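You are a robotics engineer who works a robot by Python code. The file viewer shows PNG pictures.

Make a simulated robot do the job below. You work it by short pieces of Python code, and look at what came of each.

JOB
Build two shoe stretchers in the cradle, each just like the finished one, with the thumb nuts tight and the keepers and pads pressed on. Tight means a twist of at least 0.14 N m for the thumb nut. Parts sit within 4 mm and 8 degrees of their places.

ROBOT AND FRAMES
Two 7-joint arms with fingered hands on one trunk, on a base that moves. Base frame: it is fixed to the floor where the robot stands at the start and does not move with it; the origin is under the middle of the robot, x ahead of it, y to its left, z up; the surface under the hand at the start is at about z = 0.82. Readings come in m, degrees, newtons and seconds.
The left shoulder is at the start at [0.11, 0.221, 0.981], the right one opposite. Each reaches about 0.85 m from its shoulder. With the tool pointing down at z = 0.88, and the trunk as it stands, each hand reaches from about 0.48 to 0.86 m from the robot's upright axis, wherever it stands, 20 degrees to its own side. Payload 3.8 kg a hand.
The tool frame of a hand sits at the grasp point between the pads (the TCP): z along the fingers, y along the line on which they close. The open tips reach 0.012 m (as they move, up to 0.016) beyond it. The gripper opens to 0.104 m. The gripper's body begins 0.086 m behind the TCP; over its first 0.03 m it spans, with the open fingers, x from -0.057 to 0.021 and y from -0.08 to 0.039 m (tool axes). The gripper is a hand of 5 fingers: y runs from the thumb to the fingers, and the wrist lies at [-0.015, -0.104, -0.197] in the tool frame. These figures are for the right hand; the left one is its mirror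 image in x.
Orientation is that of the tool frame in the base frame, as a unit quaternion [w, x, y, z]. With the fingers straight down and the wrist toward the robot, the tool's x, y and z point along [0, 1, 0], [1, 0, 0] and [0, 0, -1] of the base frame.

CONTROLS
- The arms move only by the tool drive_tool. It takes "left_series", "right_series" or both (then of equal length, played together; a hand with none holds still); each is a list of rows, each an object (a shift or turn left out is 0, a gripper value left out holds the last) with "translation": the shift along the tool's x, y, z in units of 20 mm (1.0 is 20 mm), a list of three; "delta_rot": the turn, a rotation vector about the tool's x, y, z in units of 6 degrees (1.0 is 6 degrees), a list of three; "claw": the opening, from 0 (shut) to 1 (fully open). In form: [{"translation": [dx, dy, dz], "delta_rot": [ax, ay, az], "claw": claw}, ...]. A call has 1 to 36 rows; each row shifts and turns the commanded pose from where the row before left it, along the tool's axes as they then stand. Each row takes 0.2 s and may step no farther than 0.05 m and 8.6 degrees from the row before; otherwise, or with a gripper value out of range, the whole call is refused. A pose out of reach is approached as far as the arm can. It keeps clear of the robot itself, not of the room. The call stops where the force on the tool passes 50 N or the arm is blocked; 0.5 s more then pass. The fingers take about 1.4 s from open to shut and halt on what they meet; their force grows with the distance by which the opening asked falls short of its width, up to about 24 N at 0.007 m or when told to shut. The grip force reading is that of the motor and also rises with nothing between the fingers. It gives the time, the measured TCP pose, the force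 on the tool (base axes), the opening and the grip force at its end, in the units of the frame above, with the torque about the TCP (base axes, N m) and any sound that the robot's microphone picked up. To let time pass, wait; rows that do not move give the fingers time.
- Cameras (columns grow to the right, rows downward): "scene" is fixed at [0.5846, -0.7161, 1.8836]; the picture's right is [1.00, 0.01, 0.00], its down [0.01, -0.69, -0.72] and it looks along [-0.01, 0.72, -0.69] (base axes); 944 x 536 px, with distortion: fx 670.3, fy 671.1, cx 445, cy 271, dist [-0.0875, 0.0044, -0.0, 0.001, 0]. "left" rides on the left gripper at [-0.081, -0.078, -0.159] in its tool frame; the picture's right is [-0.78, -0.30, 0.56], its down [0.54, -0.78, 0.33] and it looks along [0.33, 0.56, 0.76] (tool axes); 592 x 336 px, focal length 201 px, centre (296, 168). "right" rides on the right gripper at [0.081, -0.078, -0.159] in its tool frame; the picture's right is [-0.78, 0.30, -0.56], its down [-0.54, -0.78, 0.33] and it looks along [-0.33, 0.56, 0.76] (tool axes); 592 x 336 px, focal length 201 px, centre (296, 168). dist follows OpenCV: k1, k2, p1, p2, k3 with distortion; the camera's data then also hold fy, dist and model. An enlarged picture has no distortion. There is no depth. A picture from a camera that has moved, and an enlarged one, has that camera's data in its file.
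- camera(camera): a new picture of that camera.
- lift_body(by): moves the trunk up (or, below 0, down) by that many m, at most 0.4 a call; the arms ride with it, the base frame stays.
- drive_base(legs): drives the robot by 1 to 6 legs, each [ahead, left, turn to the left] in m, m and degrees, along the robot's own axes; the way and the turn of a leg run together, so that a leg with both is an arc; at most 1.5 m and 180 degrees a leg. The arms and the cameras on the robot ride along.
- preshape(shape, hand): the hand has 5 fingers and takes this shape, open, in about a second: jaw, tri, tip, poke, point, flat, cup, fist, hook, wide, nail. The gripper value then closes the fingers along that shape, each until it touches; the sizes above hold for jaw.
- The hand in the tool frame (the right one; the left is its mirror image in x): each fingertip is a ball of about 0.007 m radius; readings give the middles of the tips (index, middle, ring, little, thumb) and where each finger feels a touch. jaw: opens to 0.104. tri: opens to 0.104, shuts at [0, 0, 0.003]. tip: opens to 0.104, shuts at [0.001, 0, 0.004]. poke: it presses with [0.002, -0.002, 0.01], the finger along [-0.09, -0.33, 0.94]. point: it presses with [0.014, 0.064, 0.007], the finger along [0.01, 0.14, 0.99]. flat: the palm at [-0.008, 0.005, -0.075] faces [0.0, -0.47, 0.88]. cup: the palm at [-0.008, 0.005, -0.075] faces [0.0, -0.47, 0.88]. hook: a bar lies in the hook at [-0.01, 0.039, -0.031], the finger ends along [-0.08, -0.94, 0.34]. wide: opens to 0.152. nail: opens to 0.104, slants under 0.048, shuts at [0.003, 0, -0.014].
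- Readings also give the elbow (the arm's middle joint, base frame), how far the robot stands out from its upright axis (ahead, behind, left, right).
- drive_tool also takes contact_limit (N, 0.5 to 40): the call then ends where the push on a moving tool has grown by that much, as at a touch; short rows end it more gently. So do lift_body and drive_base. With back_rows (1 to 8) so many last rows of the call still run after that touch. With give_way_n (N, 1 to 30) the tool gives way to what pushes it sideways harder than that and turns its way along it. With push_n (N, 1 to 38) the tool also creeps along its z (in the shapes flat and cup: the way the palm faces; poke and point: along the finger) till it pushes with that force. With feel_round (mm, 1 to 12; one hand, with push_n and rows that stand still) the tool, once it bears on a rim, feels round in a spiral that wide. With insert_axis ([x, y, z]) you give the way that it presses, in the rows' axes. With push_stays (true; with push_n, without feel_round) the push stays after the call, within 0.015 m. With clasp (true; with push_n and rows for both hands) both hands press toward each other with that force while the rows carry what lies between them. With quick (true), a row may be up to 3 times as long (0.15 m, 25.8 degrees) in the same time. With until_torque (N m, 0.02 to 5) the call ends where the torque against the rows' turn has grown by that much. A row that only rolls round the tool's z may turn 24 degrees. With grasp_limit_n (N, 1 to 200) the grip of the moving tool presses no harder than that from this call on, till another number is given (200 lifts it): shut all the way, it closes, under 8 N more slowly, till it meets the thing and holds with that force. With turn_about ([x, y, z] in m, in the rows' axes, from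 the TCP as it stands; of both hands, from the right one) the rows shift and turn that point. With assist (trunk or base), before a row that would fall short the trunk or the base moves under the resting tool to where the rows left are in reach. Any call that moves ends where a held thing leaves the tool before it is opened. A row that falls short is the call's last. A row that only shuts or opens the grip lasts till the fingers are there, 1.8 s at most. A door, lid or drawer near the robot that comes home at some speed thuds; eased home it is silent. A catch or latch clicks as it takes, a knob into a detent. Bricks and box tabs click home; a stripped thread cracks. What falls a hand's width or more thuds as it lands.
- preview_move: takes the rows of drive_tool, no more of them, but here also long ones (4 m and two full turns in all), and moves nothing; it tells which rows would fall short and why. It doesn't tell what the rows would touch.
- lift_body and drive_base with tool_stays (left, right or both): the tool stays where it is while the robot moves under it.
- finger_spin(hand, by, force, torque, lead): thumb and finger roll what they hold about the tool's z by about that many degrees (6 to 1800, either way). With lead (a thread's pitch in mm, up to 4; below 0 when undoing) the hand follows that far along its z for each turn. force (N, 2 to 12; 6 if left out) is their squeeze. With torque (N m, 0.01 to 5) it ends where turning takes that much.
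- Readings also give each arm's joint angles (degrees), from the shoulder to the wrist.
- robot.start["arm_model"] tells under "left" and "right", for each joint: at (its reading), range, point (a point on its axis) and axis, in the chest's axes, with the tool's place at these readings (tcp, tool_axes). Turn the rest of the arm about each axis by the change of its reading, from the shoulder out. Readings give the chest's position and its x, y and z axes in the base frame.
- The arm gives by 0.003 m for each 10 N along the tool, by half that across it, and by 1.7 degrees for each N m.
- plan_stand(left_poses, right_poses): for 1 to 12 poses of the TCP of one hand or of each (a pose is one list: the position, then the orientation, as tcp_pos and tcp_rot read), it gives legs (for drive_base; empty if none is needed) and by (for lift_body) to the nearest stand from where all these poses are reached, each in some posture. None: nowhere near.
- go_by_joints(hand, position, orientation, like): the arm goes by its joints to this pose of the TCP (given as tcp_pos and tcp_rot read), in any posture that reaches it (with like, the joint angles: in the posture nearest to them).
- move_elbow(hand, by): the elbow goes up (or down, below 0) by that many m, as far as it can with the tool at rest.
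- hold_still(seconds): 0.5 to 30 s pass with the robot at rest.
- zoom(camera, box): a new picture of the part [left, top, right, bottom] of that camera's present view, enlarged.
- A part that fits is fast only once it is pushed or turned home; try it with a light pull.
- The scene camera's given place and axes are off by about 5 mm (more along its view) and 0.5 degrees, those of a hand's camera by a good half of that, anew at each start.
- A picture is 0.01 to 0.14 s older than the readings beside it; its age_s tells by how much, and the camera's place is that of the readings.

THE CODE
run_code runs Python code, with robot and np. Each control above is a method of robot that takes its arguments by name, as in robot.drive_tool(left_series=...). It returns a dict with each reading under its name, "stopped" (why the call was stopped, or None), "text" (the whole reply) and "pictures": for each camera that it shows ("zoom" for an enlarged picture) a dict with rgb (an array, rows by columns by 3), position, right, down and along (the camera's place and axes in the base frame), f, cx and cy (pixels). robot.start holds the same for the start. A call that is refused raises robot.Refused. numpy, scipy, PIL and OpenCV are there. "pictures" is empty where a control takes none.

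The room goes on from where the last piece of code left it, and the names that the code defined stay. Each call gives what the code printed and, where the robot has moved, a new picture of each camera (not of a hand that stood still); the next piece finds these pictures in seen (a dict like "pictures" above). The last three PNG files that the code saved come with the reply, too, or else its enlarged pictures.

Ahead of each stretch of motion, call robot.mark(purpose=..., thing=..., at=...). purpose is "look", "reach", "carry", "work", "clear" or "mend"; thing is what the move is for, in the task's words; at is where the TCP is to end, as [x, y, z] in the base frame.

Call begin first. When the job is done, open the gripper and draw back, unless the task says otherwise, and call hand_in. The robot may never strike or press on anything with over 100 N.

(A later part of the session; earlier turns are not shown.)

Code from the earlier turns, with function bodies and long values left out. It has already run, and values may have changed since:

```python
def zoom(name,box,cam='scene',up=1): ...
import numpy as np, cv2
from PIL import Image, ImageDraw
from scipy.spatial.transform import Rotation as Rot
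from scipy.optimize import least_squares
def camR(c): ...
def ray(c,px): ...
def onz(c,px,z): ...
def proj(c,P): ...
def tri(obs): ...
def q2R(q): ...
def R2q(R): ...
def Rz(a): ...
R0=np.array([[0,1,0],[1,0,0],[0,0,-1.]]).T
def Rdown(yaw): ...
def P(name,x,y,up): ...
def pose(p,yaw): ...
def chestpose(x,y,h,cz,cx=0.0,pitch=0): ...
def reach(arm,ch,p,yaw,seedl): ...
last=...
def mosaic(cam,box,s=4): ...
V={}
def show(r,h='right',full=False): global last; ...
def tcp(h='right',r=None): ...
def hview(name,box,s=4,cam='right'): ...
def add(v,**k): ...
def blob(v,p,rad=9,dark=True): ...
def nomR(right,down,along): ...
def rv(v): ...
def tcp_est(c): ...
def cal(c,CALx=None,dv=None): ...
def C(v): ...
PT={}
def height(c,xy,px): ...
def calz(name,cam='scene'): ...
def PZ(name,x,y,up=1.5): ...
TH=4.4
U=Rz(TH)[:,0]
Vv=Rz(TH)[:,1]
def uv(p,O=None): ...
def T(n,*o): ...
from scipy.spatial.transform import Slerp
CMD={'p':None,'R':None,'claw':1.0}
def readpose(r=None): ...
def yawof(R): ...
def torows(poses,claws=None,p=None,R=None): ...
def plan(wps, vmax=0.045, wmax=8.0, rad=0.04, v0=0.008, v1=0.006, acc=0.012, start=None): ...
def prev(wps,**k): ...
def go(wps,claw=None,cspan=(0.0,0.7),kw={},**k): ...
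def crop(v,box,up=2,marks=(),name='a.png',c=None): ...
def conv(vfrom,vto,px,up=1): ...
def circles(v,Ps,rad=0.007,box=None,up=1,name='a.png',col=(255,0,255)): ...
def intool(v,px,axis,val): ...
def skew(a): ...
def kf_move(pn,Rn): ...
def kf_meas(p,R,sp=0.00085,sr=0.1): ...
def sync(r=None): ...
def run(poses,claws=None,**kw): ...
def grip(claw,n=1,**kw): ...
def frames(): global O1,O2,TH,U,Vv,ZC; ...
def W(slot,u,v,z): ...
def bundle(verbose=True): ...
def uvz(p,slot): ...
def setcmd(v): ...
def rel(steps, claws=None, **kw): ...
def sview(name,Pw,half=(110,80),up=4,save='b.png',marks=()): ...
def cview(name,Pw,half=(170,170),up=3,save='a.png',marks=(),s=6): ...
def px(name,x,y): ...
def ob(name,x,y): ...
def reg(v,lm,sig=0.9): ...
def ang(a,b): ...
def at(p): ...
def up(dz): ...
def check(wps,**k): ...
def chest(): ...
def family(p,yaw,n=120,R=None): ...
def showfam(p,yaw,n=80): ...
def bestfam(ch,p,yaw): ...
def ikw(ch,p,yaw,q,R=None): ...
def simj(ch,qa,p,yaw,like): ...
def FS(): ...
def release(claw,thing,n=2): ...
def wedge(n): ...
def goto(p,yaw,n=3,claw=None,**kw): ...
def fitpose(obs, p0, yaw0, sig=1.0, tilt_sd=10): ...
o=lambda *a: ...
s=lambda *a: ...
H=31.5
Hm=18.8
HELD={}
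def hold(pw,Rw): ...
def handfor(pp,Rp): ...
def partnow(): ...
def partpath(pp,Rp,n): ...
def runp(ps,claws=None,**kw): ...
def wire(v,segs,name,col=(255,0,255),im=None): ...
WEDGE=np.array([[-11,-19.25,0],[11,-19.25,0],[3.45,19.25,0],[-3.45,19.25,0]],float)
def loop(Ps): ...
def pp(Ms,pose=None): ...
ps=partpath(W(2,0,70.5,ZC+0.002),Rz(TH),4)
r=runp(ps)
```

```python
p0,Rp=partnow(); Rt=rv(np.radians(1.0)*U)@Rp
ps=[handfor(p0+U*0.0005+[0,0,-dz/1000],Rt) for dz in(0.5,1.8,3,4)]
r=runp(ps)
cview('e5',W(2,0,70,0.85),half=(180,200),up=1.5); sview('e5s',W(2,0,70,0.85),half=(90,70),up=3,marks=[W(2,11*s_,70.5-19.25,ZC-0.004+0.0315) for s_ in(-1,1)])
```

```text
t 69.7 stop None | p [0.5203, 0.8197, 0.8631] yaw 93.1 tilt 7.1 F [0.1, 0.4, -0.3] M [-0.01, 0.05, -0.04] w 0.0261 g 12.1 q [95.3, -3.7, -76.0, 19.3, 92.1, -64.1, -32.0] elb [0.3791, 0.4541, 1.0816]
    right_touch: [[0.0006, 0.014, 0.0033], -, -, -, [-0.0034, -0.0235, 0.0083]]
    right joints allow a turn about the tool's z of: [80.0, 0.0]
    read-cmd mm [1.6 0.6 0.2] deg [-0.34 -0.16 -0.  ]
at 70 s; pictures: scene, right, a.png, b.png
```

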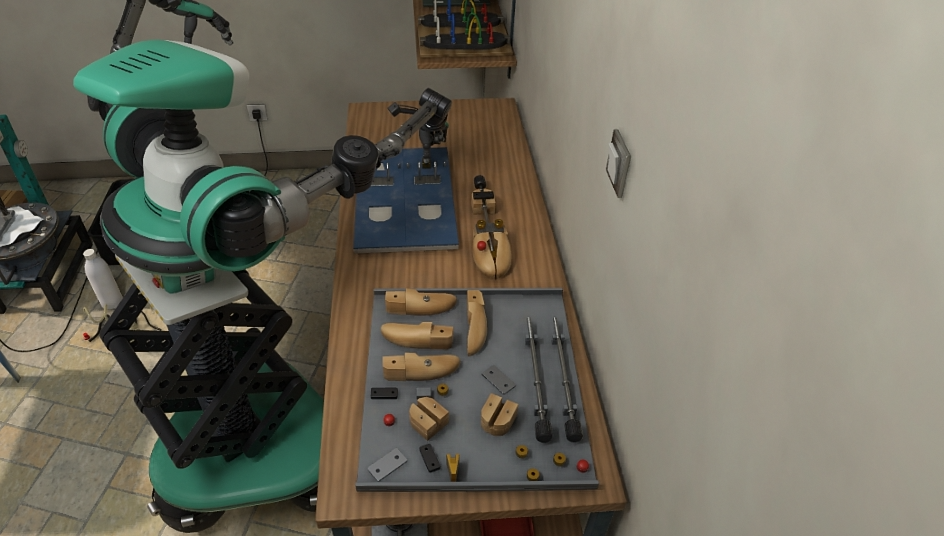

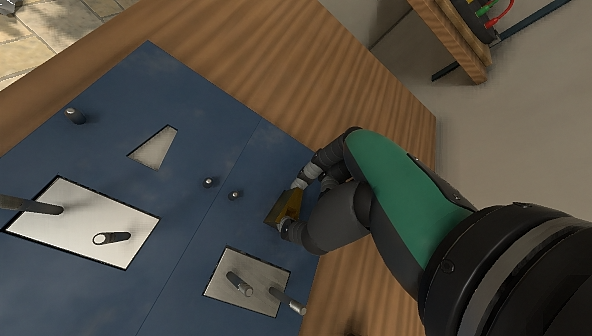

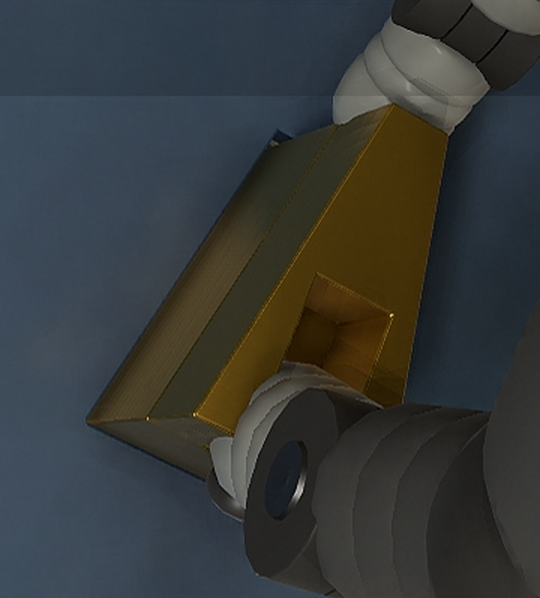

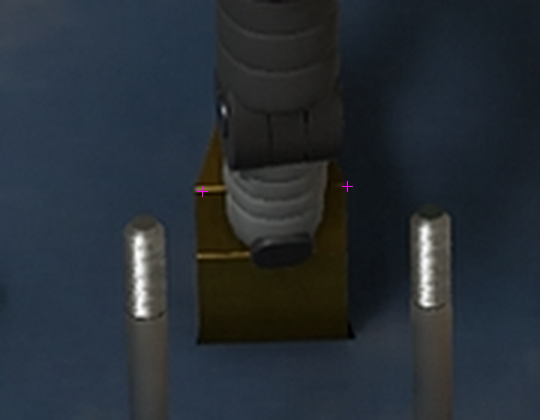

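```python
r=release(0.46,'wedge')
rear,tip,yw=wedge('W2'); mid=(rear+tip)/2+0.002*(tip-rear)/np.linalg.norm(tip-rear); tg=np.array([mid[0],mid[1],0.870]); print(tg,yw)
print('rim',onz(C('s1'),(620,1236),0.840),onz(C('s1'),(620,1256),0.840))
wp=[(CMD['p']+[0,-0.003,0.075],CMD['yaw']),([0.66,0.35,0.955],0),(tg+[0,0,0.085],yw),(tg,yw)]
if check(wp,rad=0.05):
    robot.mark(purpose='reach',thing='wedge',at=at(tg+[0,0,-0.012]))
    r=go(wp,rad=0.05,claw=0.52,cspan=(0.3,0.7))
    cview('g1',mid,half=(200,240),up=1.8,marks=[PT['W2'+k] for k in('a','b','t1','t2')])
    sview('g1s',W(2,0,70,0.85),half=(90,70),up=3,marks=[W(2,11*s_,70.5-19.25,ZC-0.004+0.0315) for s_ in(-1,1)])
```

```text
t 71.4 stop None | p [0.519, 0.8204, 0.8623] yaw 93.1 tilt 7.0 F [0.1, 0.9, -1.1] M [0.05, 0.02, -0.01] w 0.05 g 0.0 q [95.3, -4.3, -75.8, 18.1, 92.3, -64.0, -32.7] elb [0.3764, 0.4569, 1.0859]
    left_mean force: [-0.11, -0.01, -0.07]
    right_mean force: [0.14, 0.84, -0.58]
    right_touch: [-, -, -, -, [0.001, -0.0361, 0.0009]]
    right joints allow a turn about the tool's z of: [80.0, 0.0]
[ 0.5931 -0.1188  0.87  ] -87.96626509259188
rim [ 0.5925 -0.142   0.84  ] [ 0.5925 -0.1482  0.84  ]
t 77.8 stop None | p [0.595, -0.1154, 0.872] yaw -87.9 tilt 0.3 F [-0.2, 6.9, 3.6] M [0.14, 0.06, -0.04] w 0.0603 g 0.0 q [105.8, 127.1, -97.2, 98.0, 50.7, -94.2, 100.7] elb [0.2487, -0.0607, 1.0856]
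    right_touch: [-, -, -, -, [0.0014, -0.0422, 0.0013]]
    right joints allow a turn about the tool's z of: [90.0, -180.0]
    read-cmd mm [1.9 3.4 2. ] deg [0.23 0.12 0.03]
at 78 s; pictures: scene, right, a.png, b.png
```

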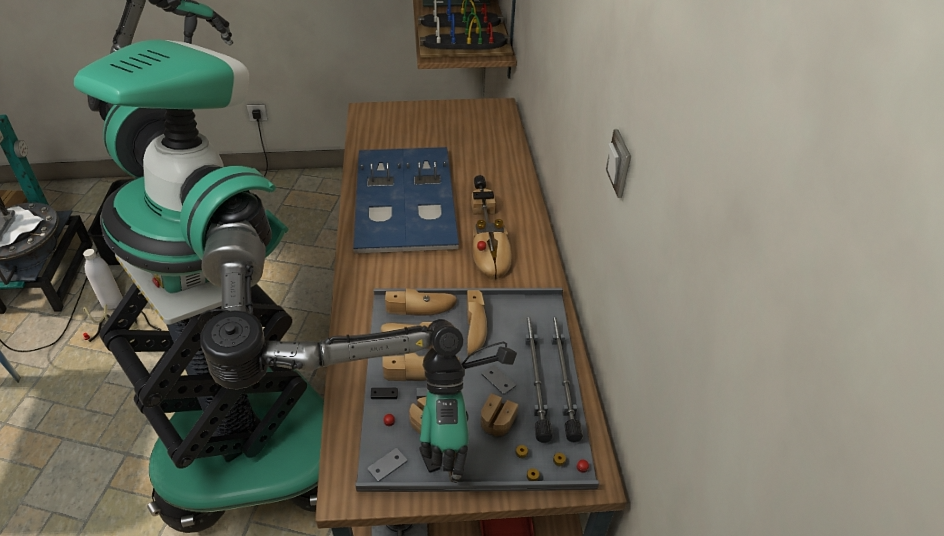

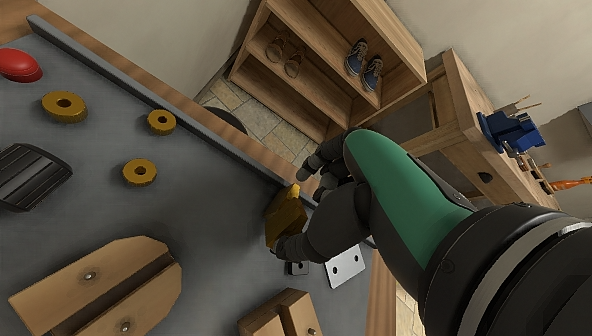

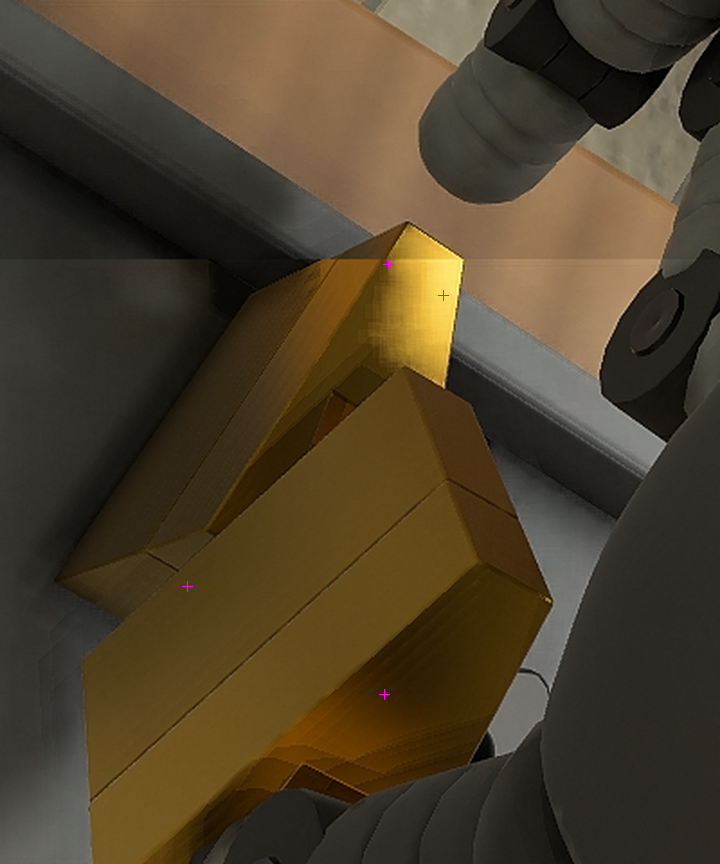

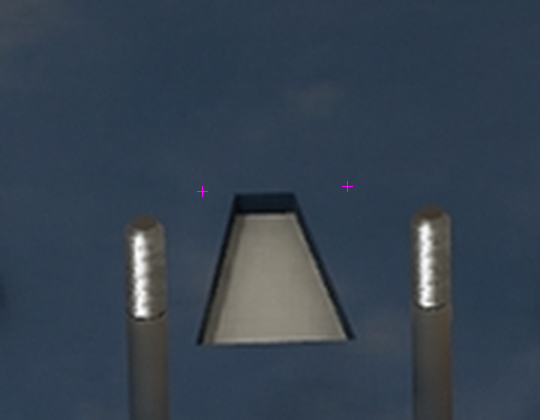

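```python
print(last['text'])
hview('g2',[215,150,360,300],6); Image.fromarray(V['g2']['rgb']).save('a.png')
sview('g2s',[0.593,-0.11,0.85],half=(200,170),up=2.5)
```

```text
clock: 77.8
left_tcp_pos: [-0.0321, 0.8633, 1.1621]
left_tcp_rot: [0.0, 0.407, 0.913, -0.002]
left_force: [-0.3, -0.5, -0.6]
left_moment: [0.0, 0.02, -0.04]
left_gripper_width: 0.1038
left_grasp_force: 0.0
left_shape: jaw
left_fingertips: [[-0.0058, 0.0578, 0.003], [0.0099, 0.0584, 0.0043], [0.0282, 0.0605, 0.0002], [0.0429, 0.0569, -0.0186], [0.0001, -0.0594, 0.0019]]
left_joint angles: [10.1, 79.5, 63.0, 121.6, 96.1, -115.3, 24.7]
left_elbow: [-0.2867, 0.7819, 1.0739]
right_tcp_pos: [0.595, -0.1154, 0.872]
right_tcp_rot: [-0.002, 1.0, 0.018, -0.001]
right_force: [-0.2, 6.9, 3.6]
right_moment: [0.14, 0.06, -0.04]
right_gripper_width: 0.0603
right_grasp_force: 0.0
right_shape: tip
right_fingertips: [[0.0007, 0.0337, 0.0038], [-0.0083, -0.0039, -0.0472], [-0.0257, -0.0069, -0.0555], [-0.0369, -0.0079, -0.0622], [0.0001, -0.0418, 0.0033]]
right_touch: [-, -, -, -, [0.0014, -0.0422, 0.0013]]
right_joint angles: [105.8, 127.1, -97.2, 98.0, 50.7, -94.2, 100.7]
right_elbow: [0.2487, -0.0607, 1.0856]
right joints allow a turn about the tool's z of: [90.0, -180.0]
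trunk travel left (down, up): [-0.186, 0.27]
robot x, y, heading: [0.0008, 0.3506, 42.0]
stands out: [0.396, 0.392, 0.579, 0.792]
chest position: [0.018, 0.3671, 1.111]
chest axes: [[0.7288, 0.6574, -0.1912], [-0.67, 0.7424, -0.0011], [0.1412, 0.1289, 0.9815]]
at 78 s; pictures: a.png, b.png
```

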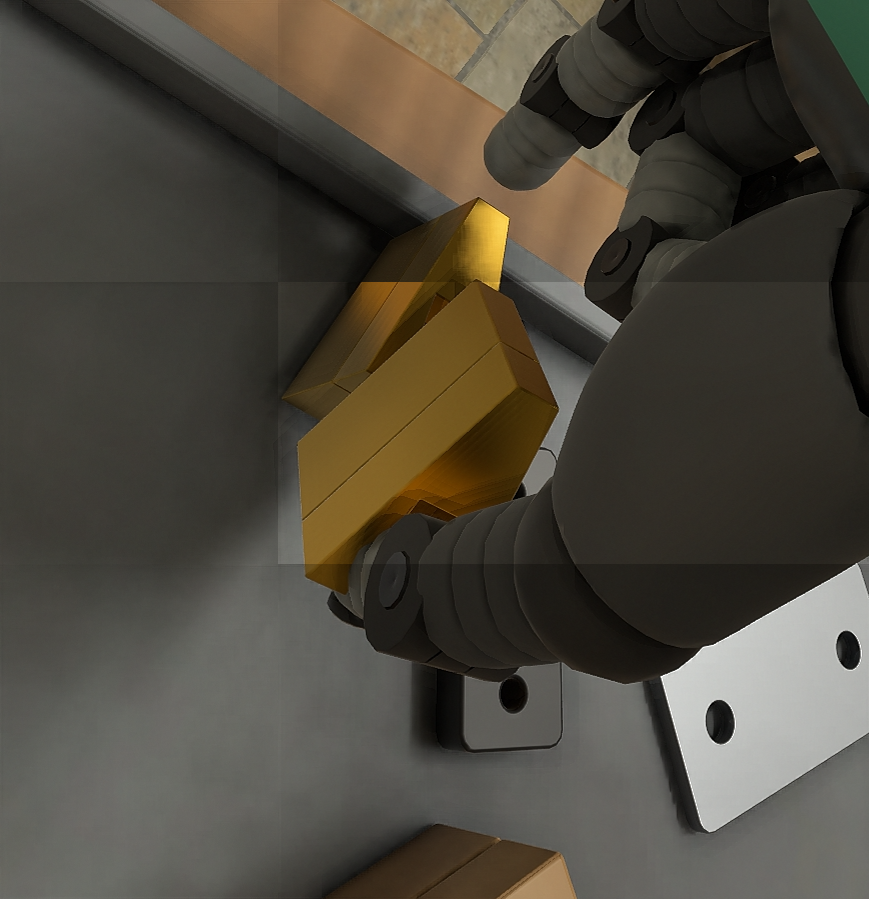

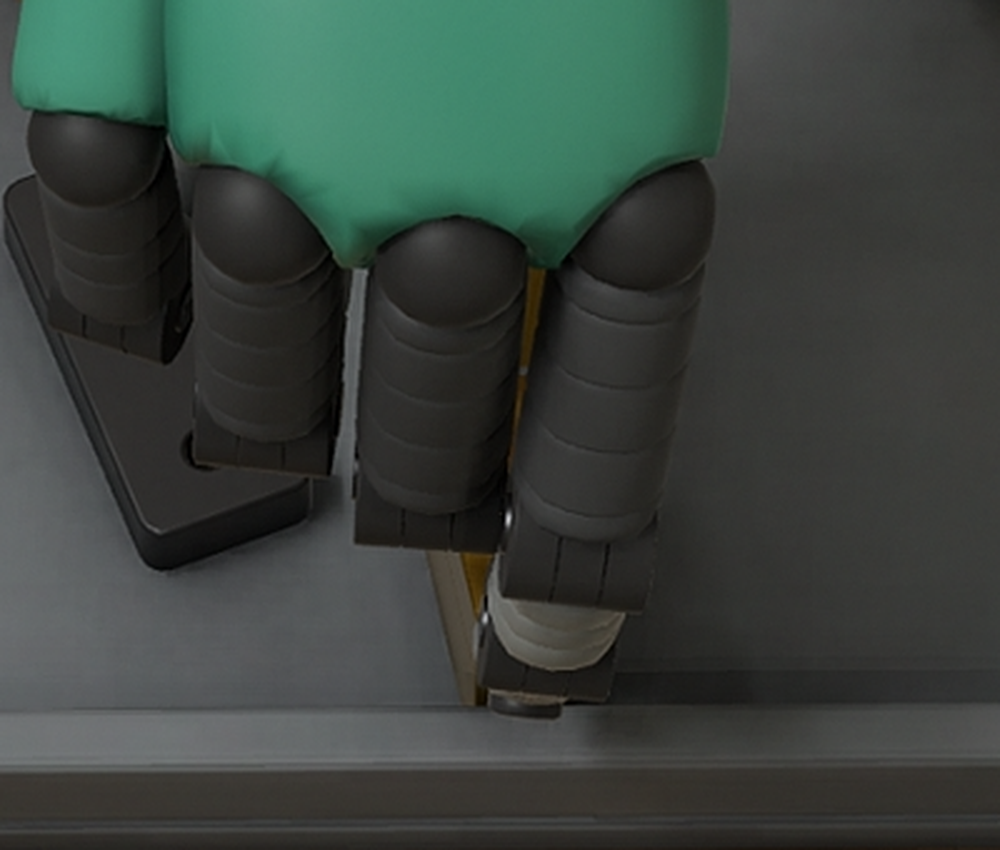

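```python
robot.mark(purpose='mend',thing='wedge stuck on the thumb',at=at(CMD['p']+[0,0.008,0.05]))
r=go([(CMD['p']+[0,0.007,0.008],CMD['yaw']),(CMD['p']+[0,0.008,0.05],CMD['yaw'])],vmax=0.012,v0=0.003,acc=0.003,rad=0.008)
print(r['right_fingertips'])
hview('g3',[215,150,360,300],6); Image.fromarray(V['g3']['rgb']).save('a.png')
sview('g3s',[0.593,-0.11,0.87],half=(200,170),up=2)
```

```text
t 81.1 stop None | p [0.5922, -0.11, 0.9181] yaw -87.8 tilt 0.2 F [-0.3, 0.2, -2.8] M [-0.05, 0.04, -0.03] w 0.0554 g 0.0 q [104.2, 127.1, -89.1, 99.9, 51.9, -100.6, 97.9] elb [0.2514, -0.0617, 1.0956]
    right_touch: [-, -, -, -, [0.0, -0.0376, 0.0014]]
    right joints allow a turn about the tool's z of: [110.0, -190.0]
    read-cmd mm [-2.4 -1.5 -3.3] deg [-0.23 -0.    0.14]
[[0.0007, 0.0337, 0.0038], [-0.0083, -0.0039, -0.0472], [-0.0257, -0.0069, -0.0555], [-0.0369, -0.0079, -0.0622], [-0.001, -0.0369, 0.0023]]
at 81 s; pictures: scene, right, a.png, b.png
```

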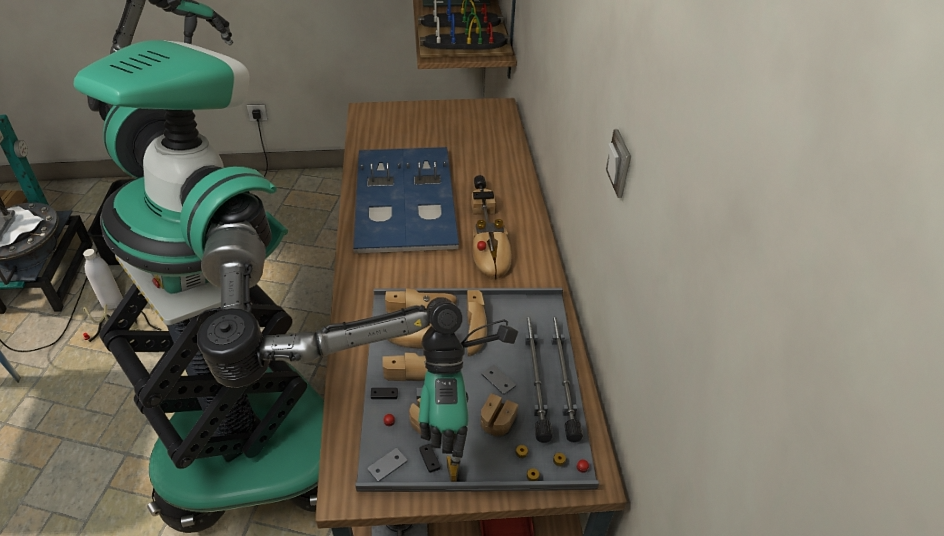

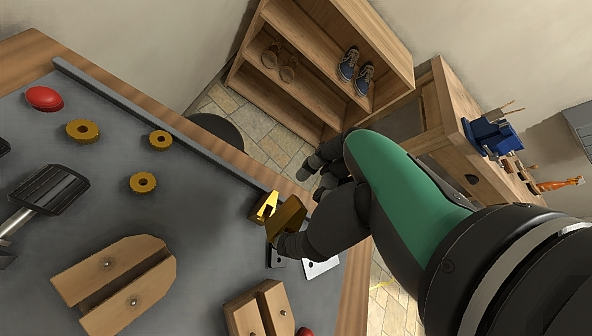

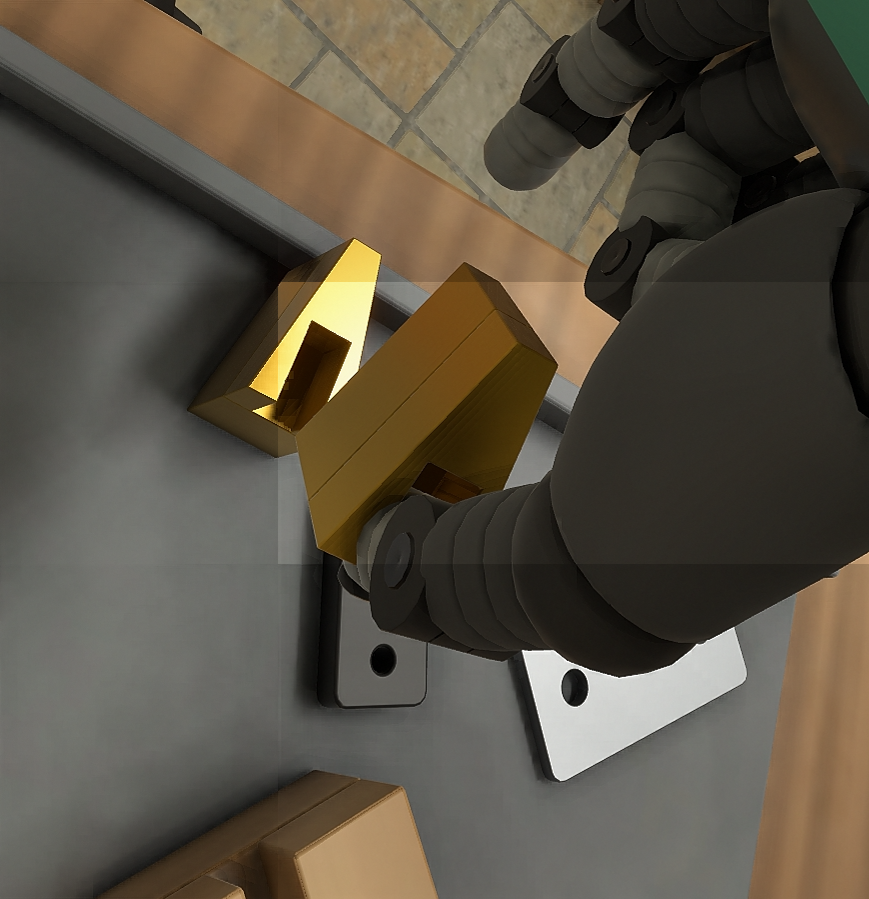

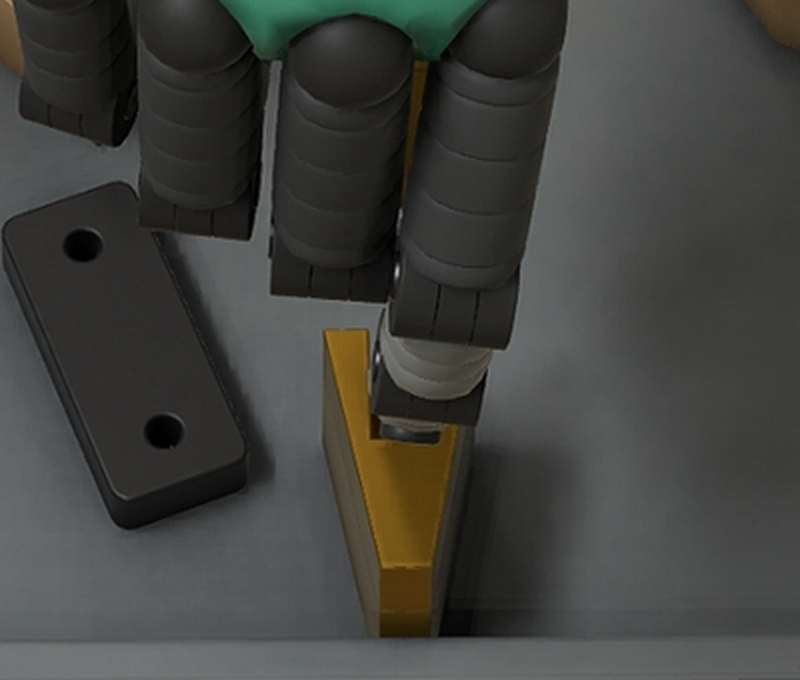

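```python
c=C('g3'); setcmd('g3')
def fitpose2(obs,p0,R0_,sig=1.0):
    def un(x): return p0+x[:3],rv(x[3:])@R0_
    def f(x):
        p,R=un(x); return np.r_[np.concatenate([(proj(c,p+R@(np.array(m)/1000))[0]-q)/sig for m,(c,q) in obs]),x[:3]/0.03]
    s=least_squares(f,np.zeros(6),x_scale=1e-3); sd=np.sqrt(np.diag(np.linalg.inv(s.jac.T@s.jac)))
    print('res',np.linalg.norm(s.fun[:-3].reshape(-1,2),axis=1).round(1),'sd',(sd[:3]*1000).round(1),np.degrees(sd[3:]).round(1)); return un(s.x)
obsw=[((-3.45,19.25,0),(464,262)),((-3.45,19.25,Hm),(498,308)),((-3.45,19.25,H),(521,343)),((3.45,19.25,H),(558,365)),((-11,-19.25,0),(295,431)),((-11,-19.25,Hm),(309,501)),((-11,-19.25,H),(318,547)),((-4.95,-1.2,H),(429,463))]
Rg=Rz(CMD['yaw']-90)
pw,Rw=fitpose2([(m,(c,q)) for m,q in obsw],CMD['p']+CMD['R']@[0,-0.005,0.012],Rg@rv([0.7,0,0]))
print(Rot.from_matrix(Rg.T@Rw).as_rotvec(degrees=True)); th=CMD['p']+CMD['R']@np.array(last['right_fingertips'][4]); print('thumb in wedge',Rw.T@(th-pw)*1000,'touch',Rw.T@(CMD['p']+CMD['R']@[0,-0.0376,0.0014]-pw)*1000, 'IP',Rw.T@(CMD['p']+CMD['R']@[0,-0.043,-0.018]-pw)*1000)
hold(pw,Rw); print(HELD)
for k,q in dict(W2a=(249,388),W2t1=(355,238),W2t2=(381,255)).items(): print(k,onz(c,q,0.8596),PT[k])
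```

```text
res [1.9 1.9 1.6 1.8 3.  3.2 2.2 2.7] sd [0.2 0.2 0.5] [0.2 0.3 0.2]
[39.4804  0.3754  1.4506]
thumb in wedge [  1.385  -16.5002  25.5124] touch [  0.3695 -16.4497  26.6376] IP [ 0.2751 -8.3268 45.0639]
{'t': array([ 0.0011, -0.008 ,  0.0116]), 'R': array([[-0.9997,  0.0212, -0.0145],
       [ 0.0255,  0.7731, -0.6337],
       [-0.0022, -0.6339, -0.7734]])}
W2a [ 0.6029 -0.1017  0.8596] [ 0.6033 -0.0972  0.8598]
W2t1 [ 0.5962 -0.1408  0.8596] [ 0.597  -0.1358  0.8598]
W2t2 [ 0.5893 -0.1408  0.8596] [ 0.5904 -0.1364  0.86  ]
at 81 s; pictures: none, as the robot has not moved
```

```python
def lin(p0,R0_,wps,vmax=0.04,wmax=7,n=None):
    # smooth path through poses (position, rotation matrix)
    Ps=[p0]+[np.array(w[0],float) for w in wps]; Rs=[R0_]+[w[1] for w in wps]
    d=[max(np.linalg.norm(a-b),np.degrees(np.linalg.norm(cv2.Rodrigues(A@B.T)[0]))*vmax/wmax,1e-6) for a,b,A,B in zip(Ps[:-1],Ps[1:],Rs[:-1],Rs[1:])]; s_=np.r_[0,np.cumsum(d)]
    n=n or max(3,int(np.ceil(s_[-1]/vmax*1.45))); t=np.arange(1,n+1)/n; t=(0.3*t+0.7*(0.5-0.5*np.cos(np.pi*t)))*s_[-1]; sl=Slerp(s_,Rot.from_matrix(np.array(Rs)))
    return [(np.array([np.interp(a,s_,np.array(Ps)[:,j]) for j in range(3)]),sl(min(a,s_[-1])).as_matrix()) for a in t]
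def pitched(yaw,up_): return Rz(yaw)@Rot.from_euler('y',-up_,degrees=True).as_matrix()@R0
RL=pitched(-8,35); print(RL)
TIPL=np.array([-0.014,0.063,0.0])
FL=ZC-0.004
pl,Rl=tcp('left')
ltip=W(1,-45,95,FL+0.085); psl=lin(pl,Rl,[(ltip-RL@TIPL,RL)])
print(len(psl),robot.preview_move(left_series=torows(psl,p=pl,R=Rl))['text'])
psl2=lin(pl,Rl,[(ltip-RL@TIPL,RL),(W(1,0,81,FL+0.036)-RL@TIPL,RL)],n=24)
THB=np.array([0.0003,-0.059,0.002])
tgR=W(1,0,54,FL+0.036)-Rdown(TH+90)@THB
wp=[up(0.04),([0.62,0.35,0.97],0),(tgR+[0,0,0.085],TH+90),(tgR,TH+90)]
psr=plan(wp,rad=0.05,vmax=0.04); print(len(psr),check(wp,rad=0.05))
ps_=psr[::-1][::2][::-1]; psl2=lin(pl,Rl,[(ltip-RL@TIPL,RL),(W(1,0,81,FL+0.046)-RL@TIPL,RL)],n=12)
print(robot.preview_move(right_series=torows(ps_+[ps_[-1]]*12),left_series=[{}]*len(ps_)+torows(psl2,p=pl,R=Rl))['text'])
```

```text
[[ 0.1392  0.8112  0.568 ]
 [ 0.9903 -0.114  -0.0798]
 [ 0.      0.5736 -0.8192]]
16 every row is in reach
left fingertips at the last pose, as now bent (base frame): [[0.346, 0.834, 0.915], [0.349, 0.851, 0.915], [0.35, 0.868, 0.919], [0.339, 0.884, 0.933], [0.251, 0.853, 0.849]]
31 True
every row is in reach
left fingertips at the last pose, as now bent (base frame): [[0.392, 0.823, 0.876], [0.396, 0.84, 0.876], [0.396, 0.857, 0.88], [0.385, 0.874, 0.894], [0.297, 0.843, 0.81]]
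right fingertips at the last pose, as now bent (base frame): [[0.389, 0.881, 0.871], [0.4, 0.844, 0.923], [0.417, 0.842, 0.93], [0.428, 0.842, 0.937], [0.395, 0.81, 0.872]]
at 81 s; pictures: scene
```

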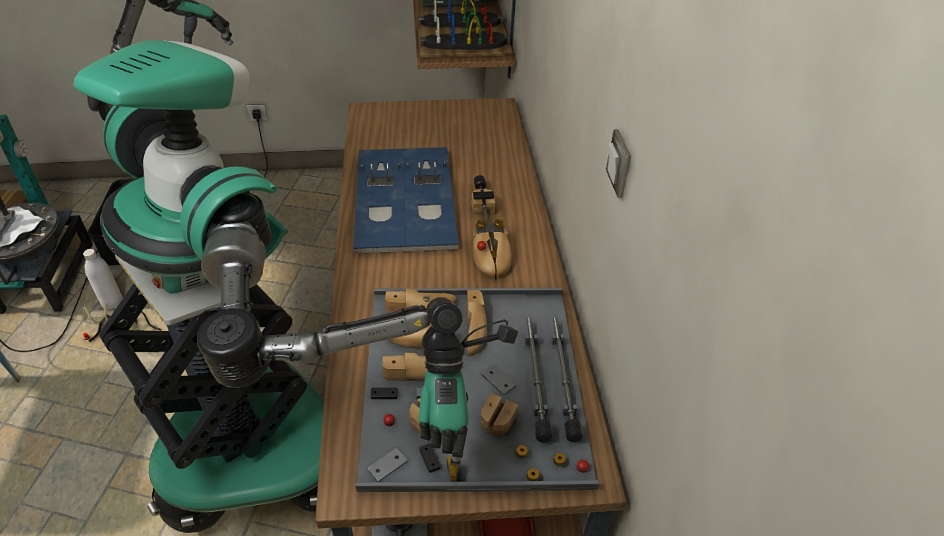

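```python
robot.mark(purpose='mend',thing='wedge stuck on the thumb: hold it down in its pocket with the left index',at=at(tgR))
r=robot.preshape(shape='point',hand='left'); print(r['left_fingertips']); last=r
TIPL=np.array(r['left_fingertips'][0]); pl,Rl=tcp('left')
ltip=W(1,-50,92,FL+0.085); n=len(psr); psl=lin(pl,Rl,[(ltip-RL@TIPL,RL)],n=n)
print((ltip-RL@TIPL)+np.array(r['left_fingertips'])@RL.T)
t=np.clip((np.arange(n)+1)/n*2-0.3,0,1); cl=[round(0.52+0.48*x,3) for x in t]
r=robot.drive_tool(right_series=torows(psr,cl),left_series=torows(psl,p=pl,R=Rl)); show(r); show(r,'left'); CMD['claw']=1.0
kf_move(*psr[-1]); print(kf_meas(*readpose(r))[:3]*1000); CMD['yaw']=TH+90; print(r['right_fingertips'],psl[-1][0])
cview('h1',W(1,0,70,0.865),half=(220,240),up=2,marks=[PT[k] for k in('w1SW','w1NW','w1SE','w1NE')]); sview('h1s',W(1,-10,70,0.87),half=(170,130),up=3)
hview('h1l',[230,60,400,200],4,'left'); Image.fromarray(V['h1l']['rgb']).save('c.png')
```

```text
[[-0.0142, 0.0633, 0.0001], [0.0102, -0.0084, -0.0512], [0.0251, -0.0095, -0.059], [0.0378, -0.0102, -0.061], [-0.0197, 0.033, -0.026]]
[[0.3417 0.8221 0.9206]
 [0.2578 0.8586 0.9215]
 [0.2545 0.8741 0.9272]
 [0.2546 0.8869 0.9285]
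 [0.3015 0.8222 0.9246]]
t 90.2 stop None | p [0.3921, 0.847, 0.8765] yaw 94.2 tilt 0.4 F [-0.5, 0.6, 0.4] M [0.02, 0.02, 0.02] w 0.0937 g 0.0 q [91.9, 8.0, -80.4, 63.0, 76.9, -55.9, 2.1] elb [0.4185, 0.4117, 1.062]
    right_touch: [-, -, -, -, [0.0023, -0.0545, -0.0008]]
    left joints allow a turn about the tool's z of: [160.0, -130.0]
    right joints allow a turn about the tool's z of: [90.0, -40.0]
t 90.2 stop None | p [0.2921, 0.844, 0.8829] yaw -8.1 tilt 34.9 F [0.6, 0.5, -0.4] M [0.0, -0.02, 0.02] w 0.0 g 0.0 q [20.9, 46.8, -8.8, 110.5, 90.3, -45.0, -40.3] elb [-0.1949, 0.7568, 0.9079]
    right_touch: [-, -, -, -, [0.0023, -0.0545, -0.0008]]
    left joints allow a turn about the tool's z of: [160.0, -130.0]
    right joints allow a turn about the tool's z of: [90.0, -40.0]
[1.794  0.2224 2.9189]
[[0.0004, 0.0577, 0.0022], [-0.0083, -0.0039, -0.0472], [-0.0257, -0.0069, -0.0555], [-0.0369, -0.0079, -0.0622], [0.0021, -0.0553, 0.0017]] [0.2923 0.8434 0.8844]
at 93 s; pictures: scene, right, left, a.png, b.png, c.png
```

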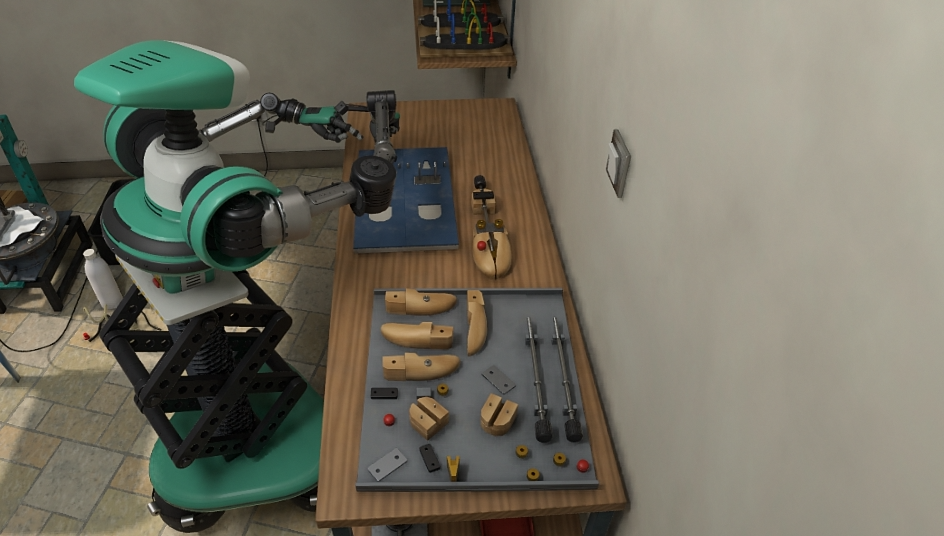

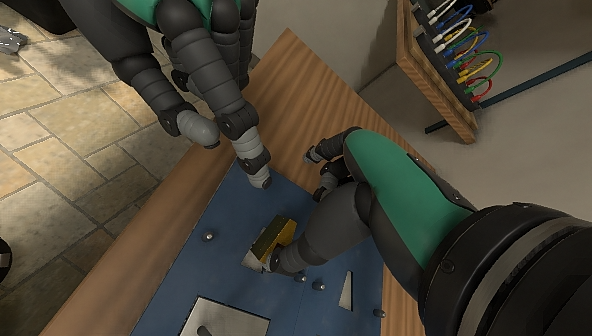

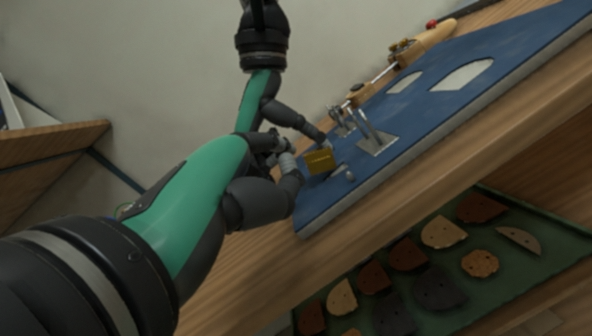

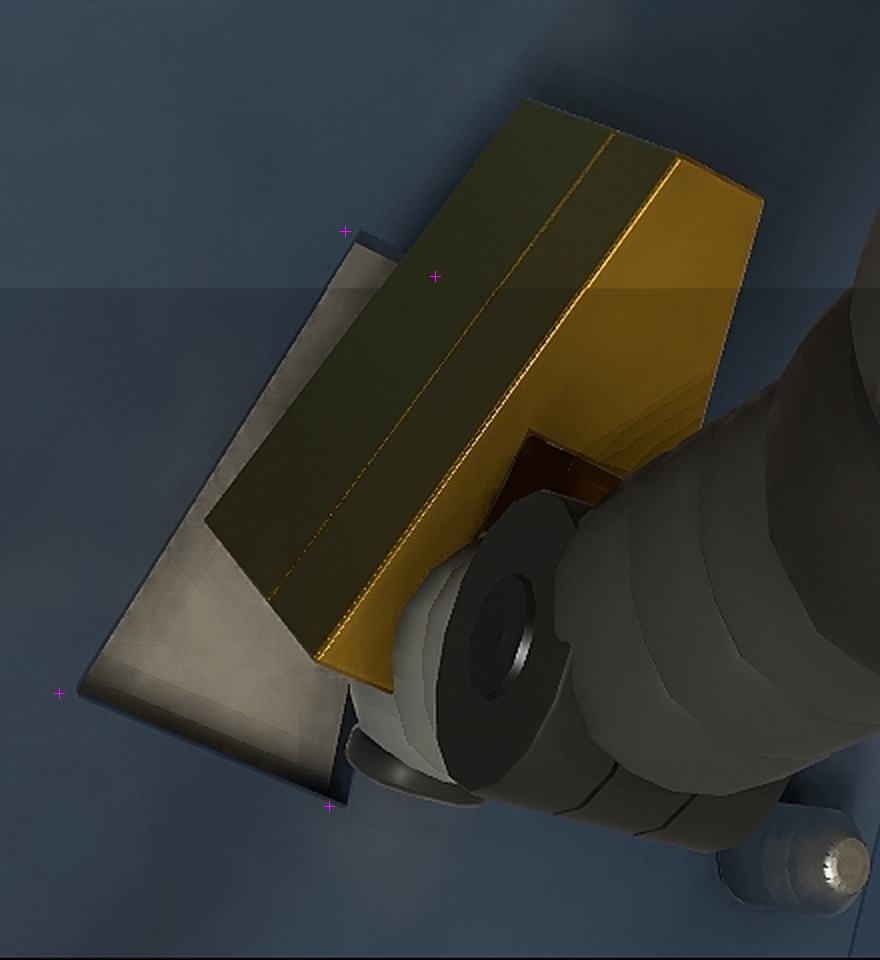

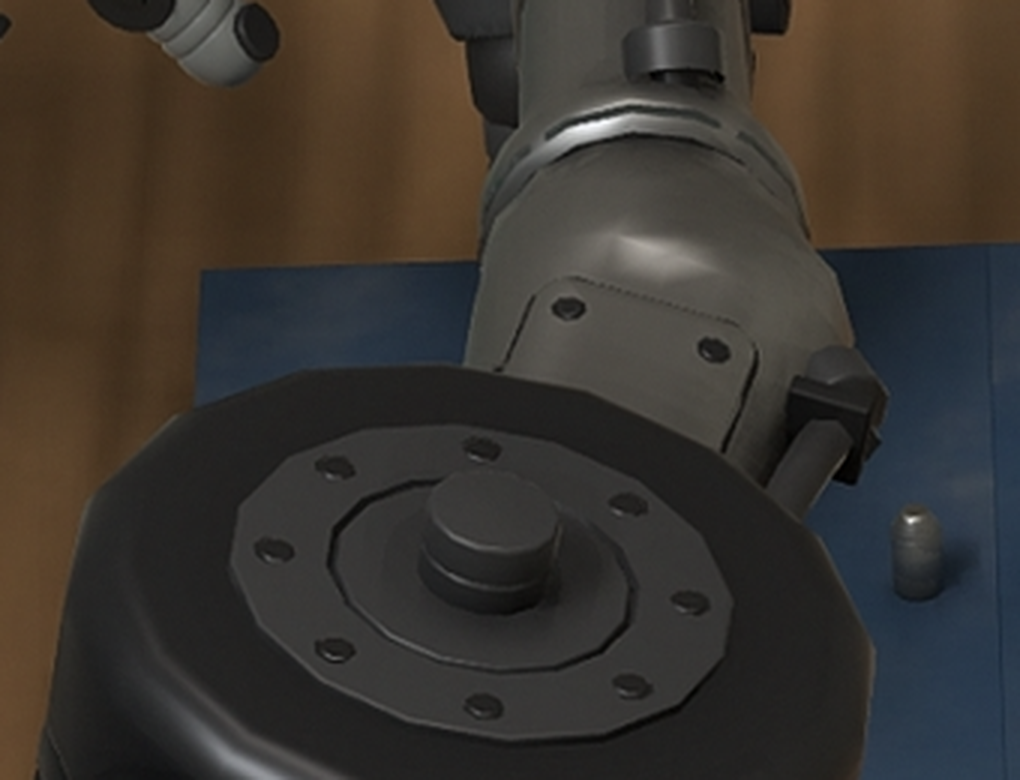

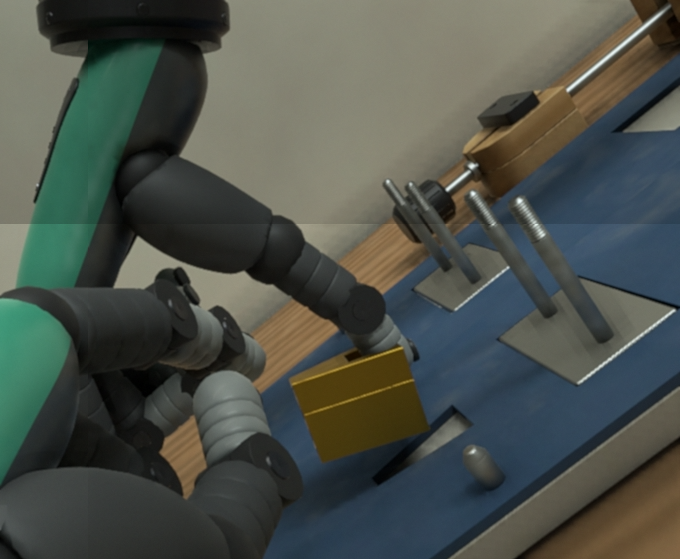

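```python
reg('h1',[('w1SW',px('h1',77,692)),('w1NW',px('h1',360,230)),('w1SE',px('h1',346,806)),('pn2',px('h1',848,866))])
reg('h1l',[('t1W',(519,201)),('t1E',(472,194)),('pn1',(469,450)),('w1SE',(455,405)),('w1SW',(472,425)),('w1NW',(378,484)),('t2E',(387,183)),('t2W',(410,185)),('r1NW',(578,384)),('r1NE',(499,340))],sig=1.2)
o=lambda *a:ob('h1',*a); L=lambda *a:(C('h1l'),a)
def wedgeobs(o,pts): return [(m,o(*q)) for m,q in zip([(-3.45,19.25,0),(-3.45,19.25,Hm),(-3.45,19.25,H),(3.45,19.25,H),(-11,-19.25,0),(-11,-19.25,Hm),(-11,-19.25,H),(-4.95,-1.2,H)],pts) if q]
obsw=wedgeobs(o,[(526,99),(615,131),(681,157),(765,202),(204,520),(270,602),(316,659),(529,430)])+wedgeobs(L,[(323,463),None,(291,380),None,(429,429),None,(402,347),None])
pw,Rw=fitpose2(obsw,W(1,0,80,ZC+0.015),Rz(TH)@rv([0.4,0,0])); print(uvz(pw,1),Rot.from_matrix(Rz(TH).T@Rw).as_rotvec(degrees=True))
setcmd('h1'); th=CMD['p']+CMD['R']@np.array(last['right_fingertips'][4]); print('thumb',uvz(th,1),'in wedge',Rw.T@(th-pw)*1000,'from model',uvz(pw+Rw@[0,-0.0165,0.0255],1))
pl,Rl=C('h1l')['T']; lt=pl+Rl@np.array(last['left_fingertips'][0]); print('left tip',uvz(lt,1),last['left_fingertips'][0],proj(C('h1l'),lt),(proj(C('h1s'),lt)-V['h1s']['box'][:2])*3)
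print(uvz(tri([L(243,357),ob('h1s',222,42)])[0],1))
```

```text
reg h1 [-1.1 -0.5 -0.4] [-0.   -0.   -0.01] res [-0.5  0.1  0.   0.6 -0.4 -0.6  0.6 -0.1]
reg h1l [-0.3 -0.   1.5] [-0.14 -0.07  0.  ] res [-3.5 -1.8 -1.6 -1.2  1.1 -3.  -1.4 -0.4  3.7 -0.3  0.9  3.3  0.9 -1.4  0.4 -0.9  0.4  4.  -1.6  0.5]
res [0.2 0.3 1.7 1.7 0.7 2.2 1.5 0.4 2.7 3.  1.4 2. ] sd [0.1 0.1 0.2] [0.2 0.3 0.2]
[-0.3 81.5 15.4] [18.2479 -0.488   0.1531]
thumb [-1.3 57.5 35.1] in wedge [ -0.8737 -16.6107  26.1858] from model [-0.4 57.9 34.5]
left tip [-50.7  92.9  81.3] [-0.0142, 0.0633, 0.0001] [[240.8592 353.8206]] [[220.9505  31.9103]]
[-50.8  92.9  80. ]
at 93 s; pictures: none, as the robot has not moved
```

```python
def onplane(c,q,n,p0):
    o_,d=ray(c,q); return o_+d*((p0-o_)@n)/(d@n)
for k,q,u_ in[('IP',(363,307),-9),('MCP',(277,252),0),('MCPfront',(258,279),0),('thenar',(205,215),5),('thenarfront',(185,262),5),('CMC',(145,180),10),('ball',(392,343),0)]:
    print(k,uvz(onplane(C('h1l'),q,U,W(1,u_,0,0.85)),1))
p,R=C('h1l')['T']
for k,q in[('DIP',(228,335)),('PIP',(178,310))]:
    print('left',k,R.T@(onplane(C('h1l'),q,R[:,0],p+R@[-0.022,0,0])-p))
```

```text
IP [-9.  56.  57.9]
MCP [-0.  66.8 88.7]
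MCPfront [ 0.  77.3 85.9]
thenar [  5.   77.7 112.5]
thenarfront [  5.   92.7 105.1]
CMC [ 10.   85.9 133.2]
ball [-0.  55.1 38.7]
left DIP [-0.022   0.0517 -0.0214]
left PIP [-0.022   0.0471 -0.0424]
at 93 s; pictures: none, as the robot has not moved
```

```python
LC={'p':C('h1l')['T'][0].copy(),'R':C('h1l')['T'][1].copy()}
TIPL=LC['R'].T@(W(1,-50.7,92.9,ZC+0.0805)-LC['p'])
def both(rp,lp,claws=None,**kw):
    n=max(len(rp),len(lp)); rp=list(rp)+[rp[-1] if rp else (CMD['p'],CMD['R'])]*(n-len(rp)); lp=list(lp)+[lp[-1] if lp else (LC['p'],LC['R'])]*(n-len(lp))
    r=robot.drive_tool(right_series=torows(rp,claws),left_series=torows(lp,p=LC['p'],R=LC['R']),**kw); show(r)
    print('   LEFT',r['left_tcp_pos'],r['left_force'],r['left_moment'],r['left_fingertips'][0],'thumb',r['right_fingertips'][4])
    if r['stopped']: sync(r); LC['p'],LC['R']=tcp('left',r)
    else: CMD['p'],CMD['R']=rp[-1]; LC['p'],LC['R']=lp[-1]; print('   err R',((tcp('right',r)[0]-CMD['p'])*1000).round(1),'L',((tcp('left',r)[0]-LC['p'])*1000).round(1))
    return r
def Lp(u,v,z): return (W(1,u,v,ZC+z/1000)-LC['R']@TIPL,LC['R'])
def Rp(du,dv,dz): return (CMD['p']+(U*du+Vv*dv+np.array([0,0,dz]))/1000,CMD['R'])
rp=[Rp(0.4*a,-3.9*a,-7*a) for a in(0.2,0.5,0.8,1)]
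lp=[Lp(*q) for q in[(-46,91,79),(-36,87,75),(-22,82,69),(-9,77,62),(-2,75,56),(0,75,51),(0,76.3,47),(0,78,43.5),(0,79.5,40.5),(0,80.3,38.5)]]
r=both(rp,lp)
cview('h2',W(1,0,70,0.855),half=(220,240),up=1.8,marks=[PT[k] for k in('w1SW','w1NW','w1SE','w1NE')])
hview('h2l',[230,100,370,190],4,'left'); crop('h2l',(0,0,*V['h2l']['rgb'].shape[1::-1]),1.6,name='c.png')
```

```text
t 97.1 stop None | p [0.3914, 0.843, 0.8696] yaw 94.2 tilt 0.5 F [-0.7, 0.9, -2.7] M [0.13, 0.02, 0.01] w 0.0929 g 0.0 q [91.0, 9.0, -80.6, 64.3, 76.2, -55.3, 2.6] elb [0.4208, 0.409, 1.0565]
    left_touch: [[-0.0138, 0.0605, 0.0034], -, -, -, -]
    right_touch: [-, -, -, -, [0.001, -0.055, -0.0007]]
    left joints allow a turn about the tool's z of: [160.0, -140.0]
    right joints allow a turn about the tool's z of: [90.0, -40.0]
   LEFT [0.3435, 0.836, 0.8418] [-0.6, -0.1, 1.7] [-0.04, -0.03, -0.04] [-0.0137, 0.0638, 0.0001] thumb [0.0016, -0.0547, 0.0011]
   err R [-0.2  0.2 -0.1] L [ 0.5  0.6 -0.8]
at 99 s; pictures: scene, right, left, a.png, c.png
```

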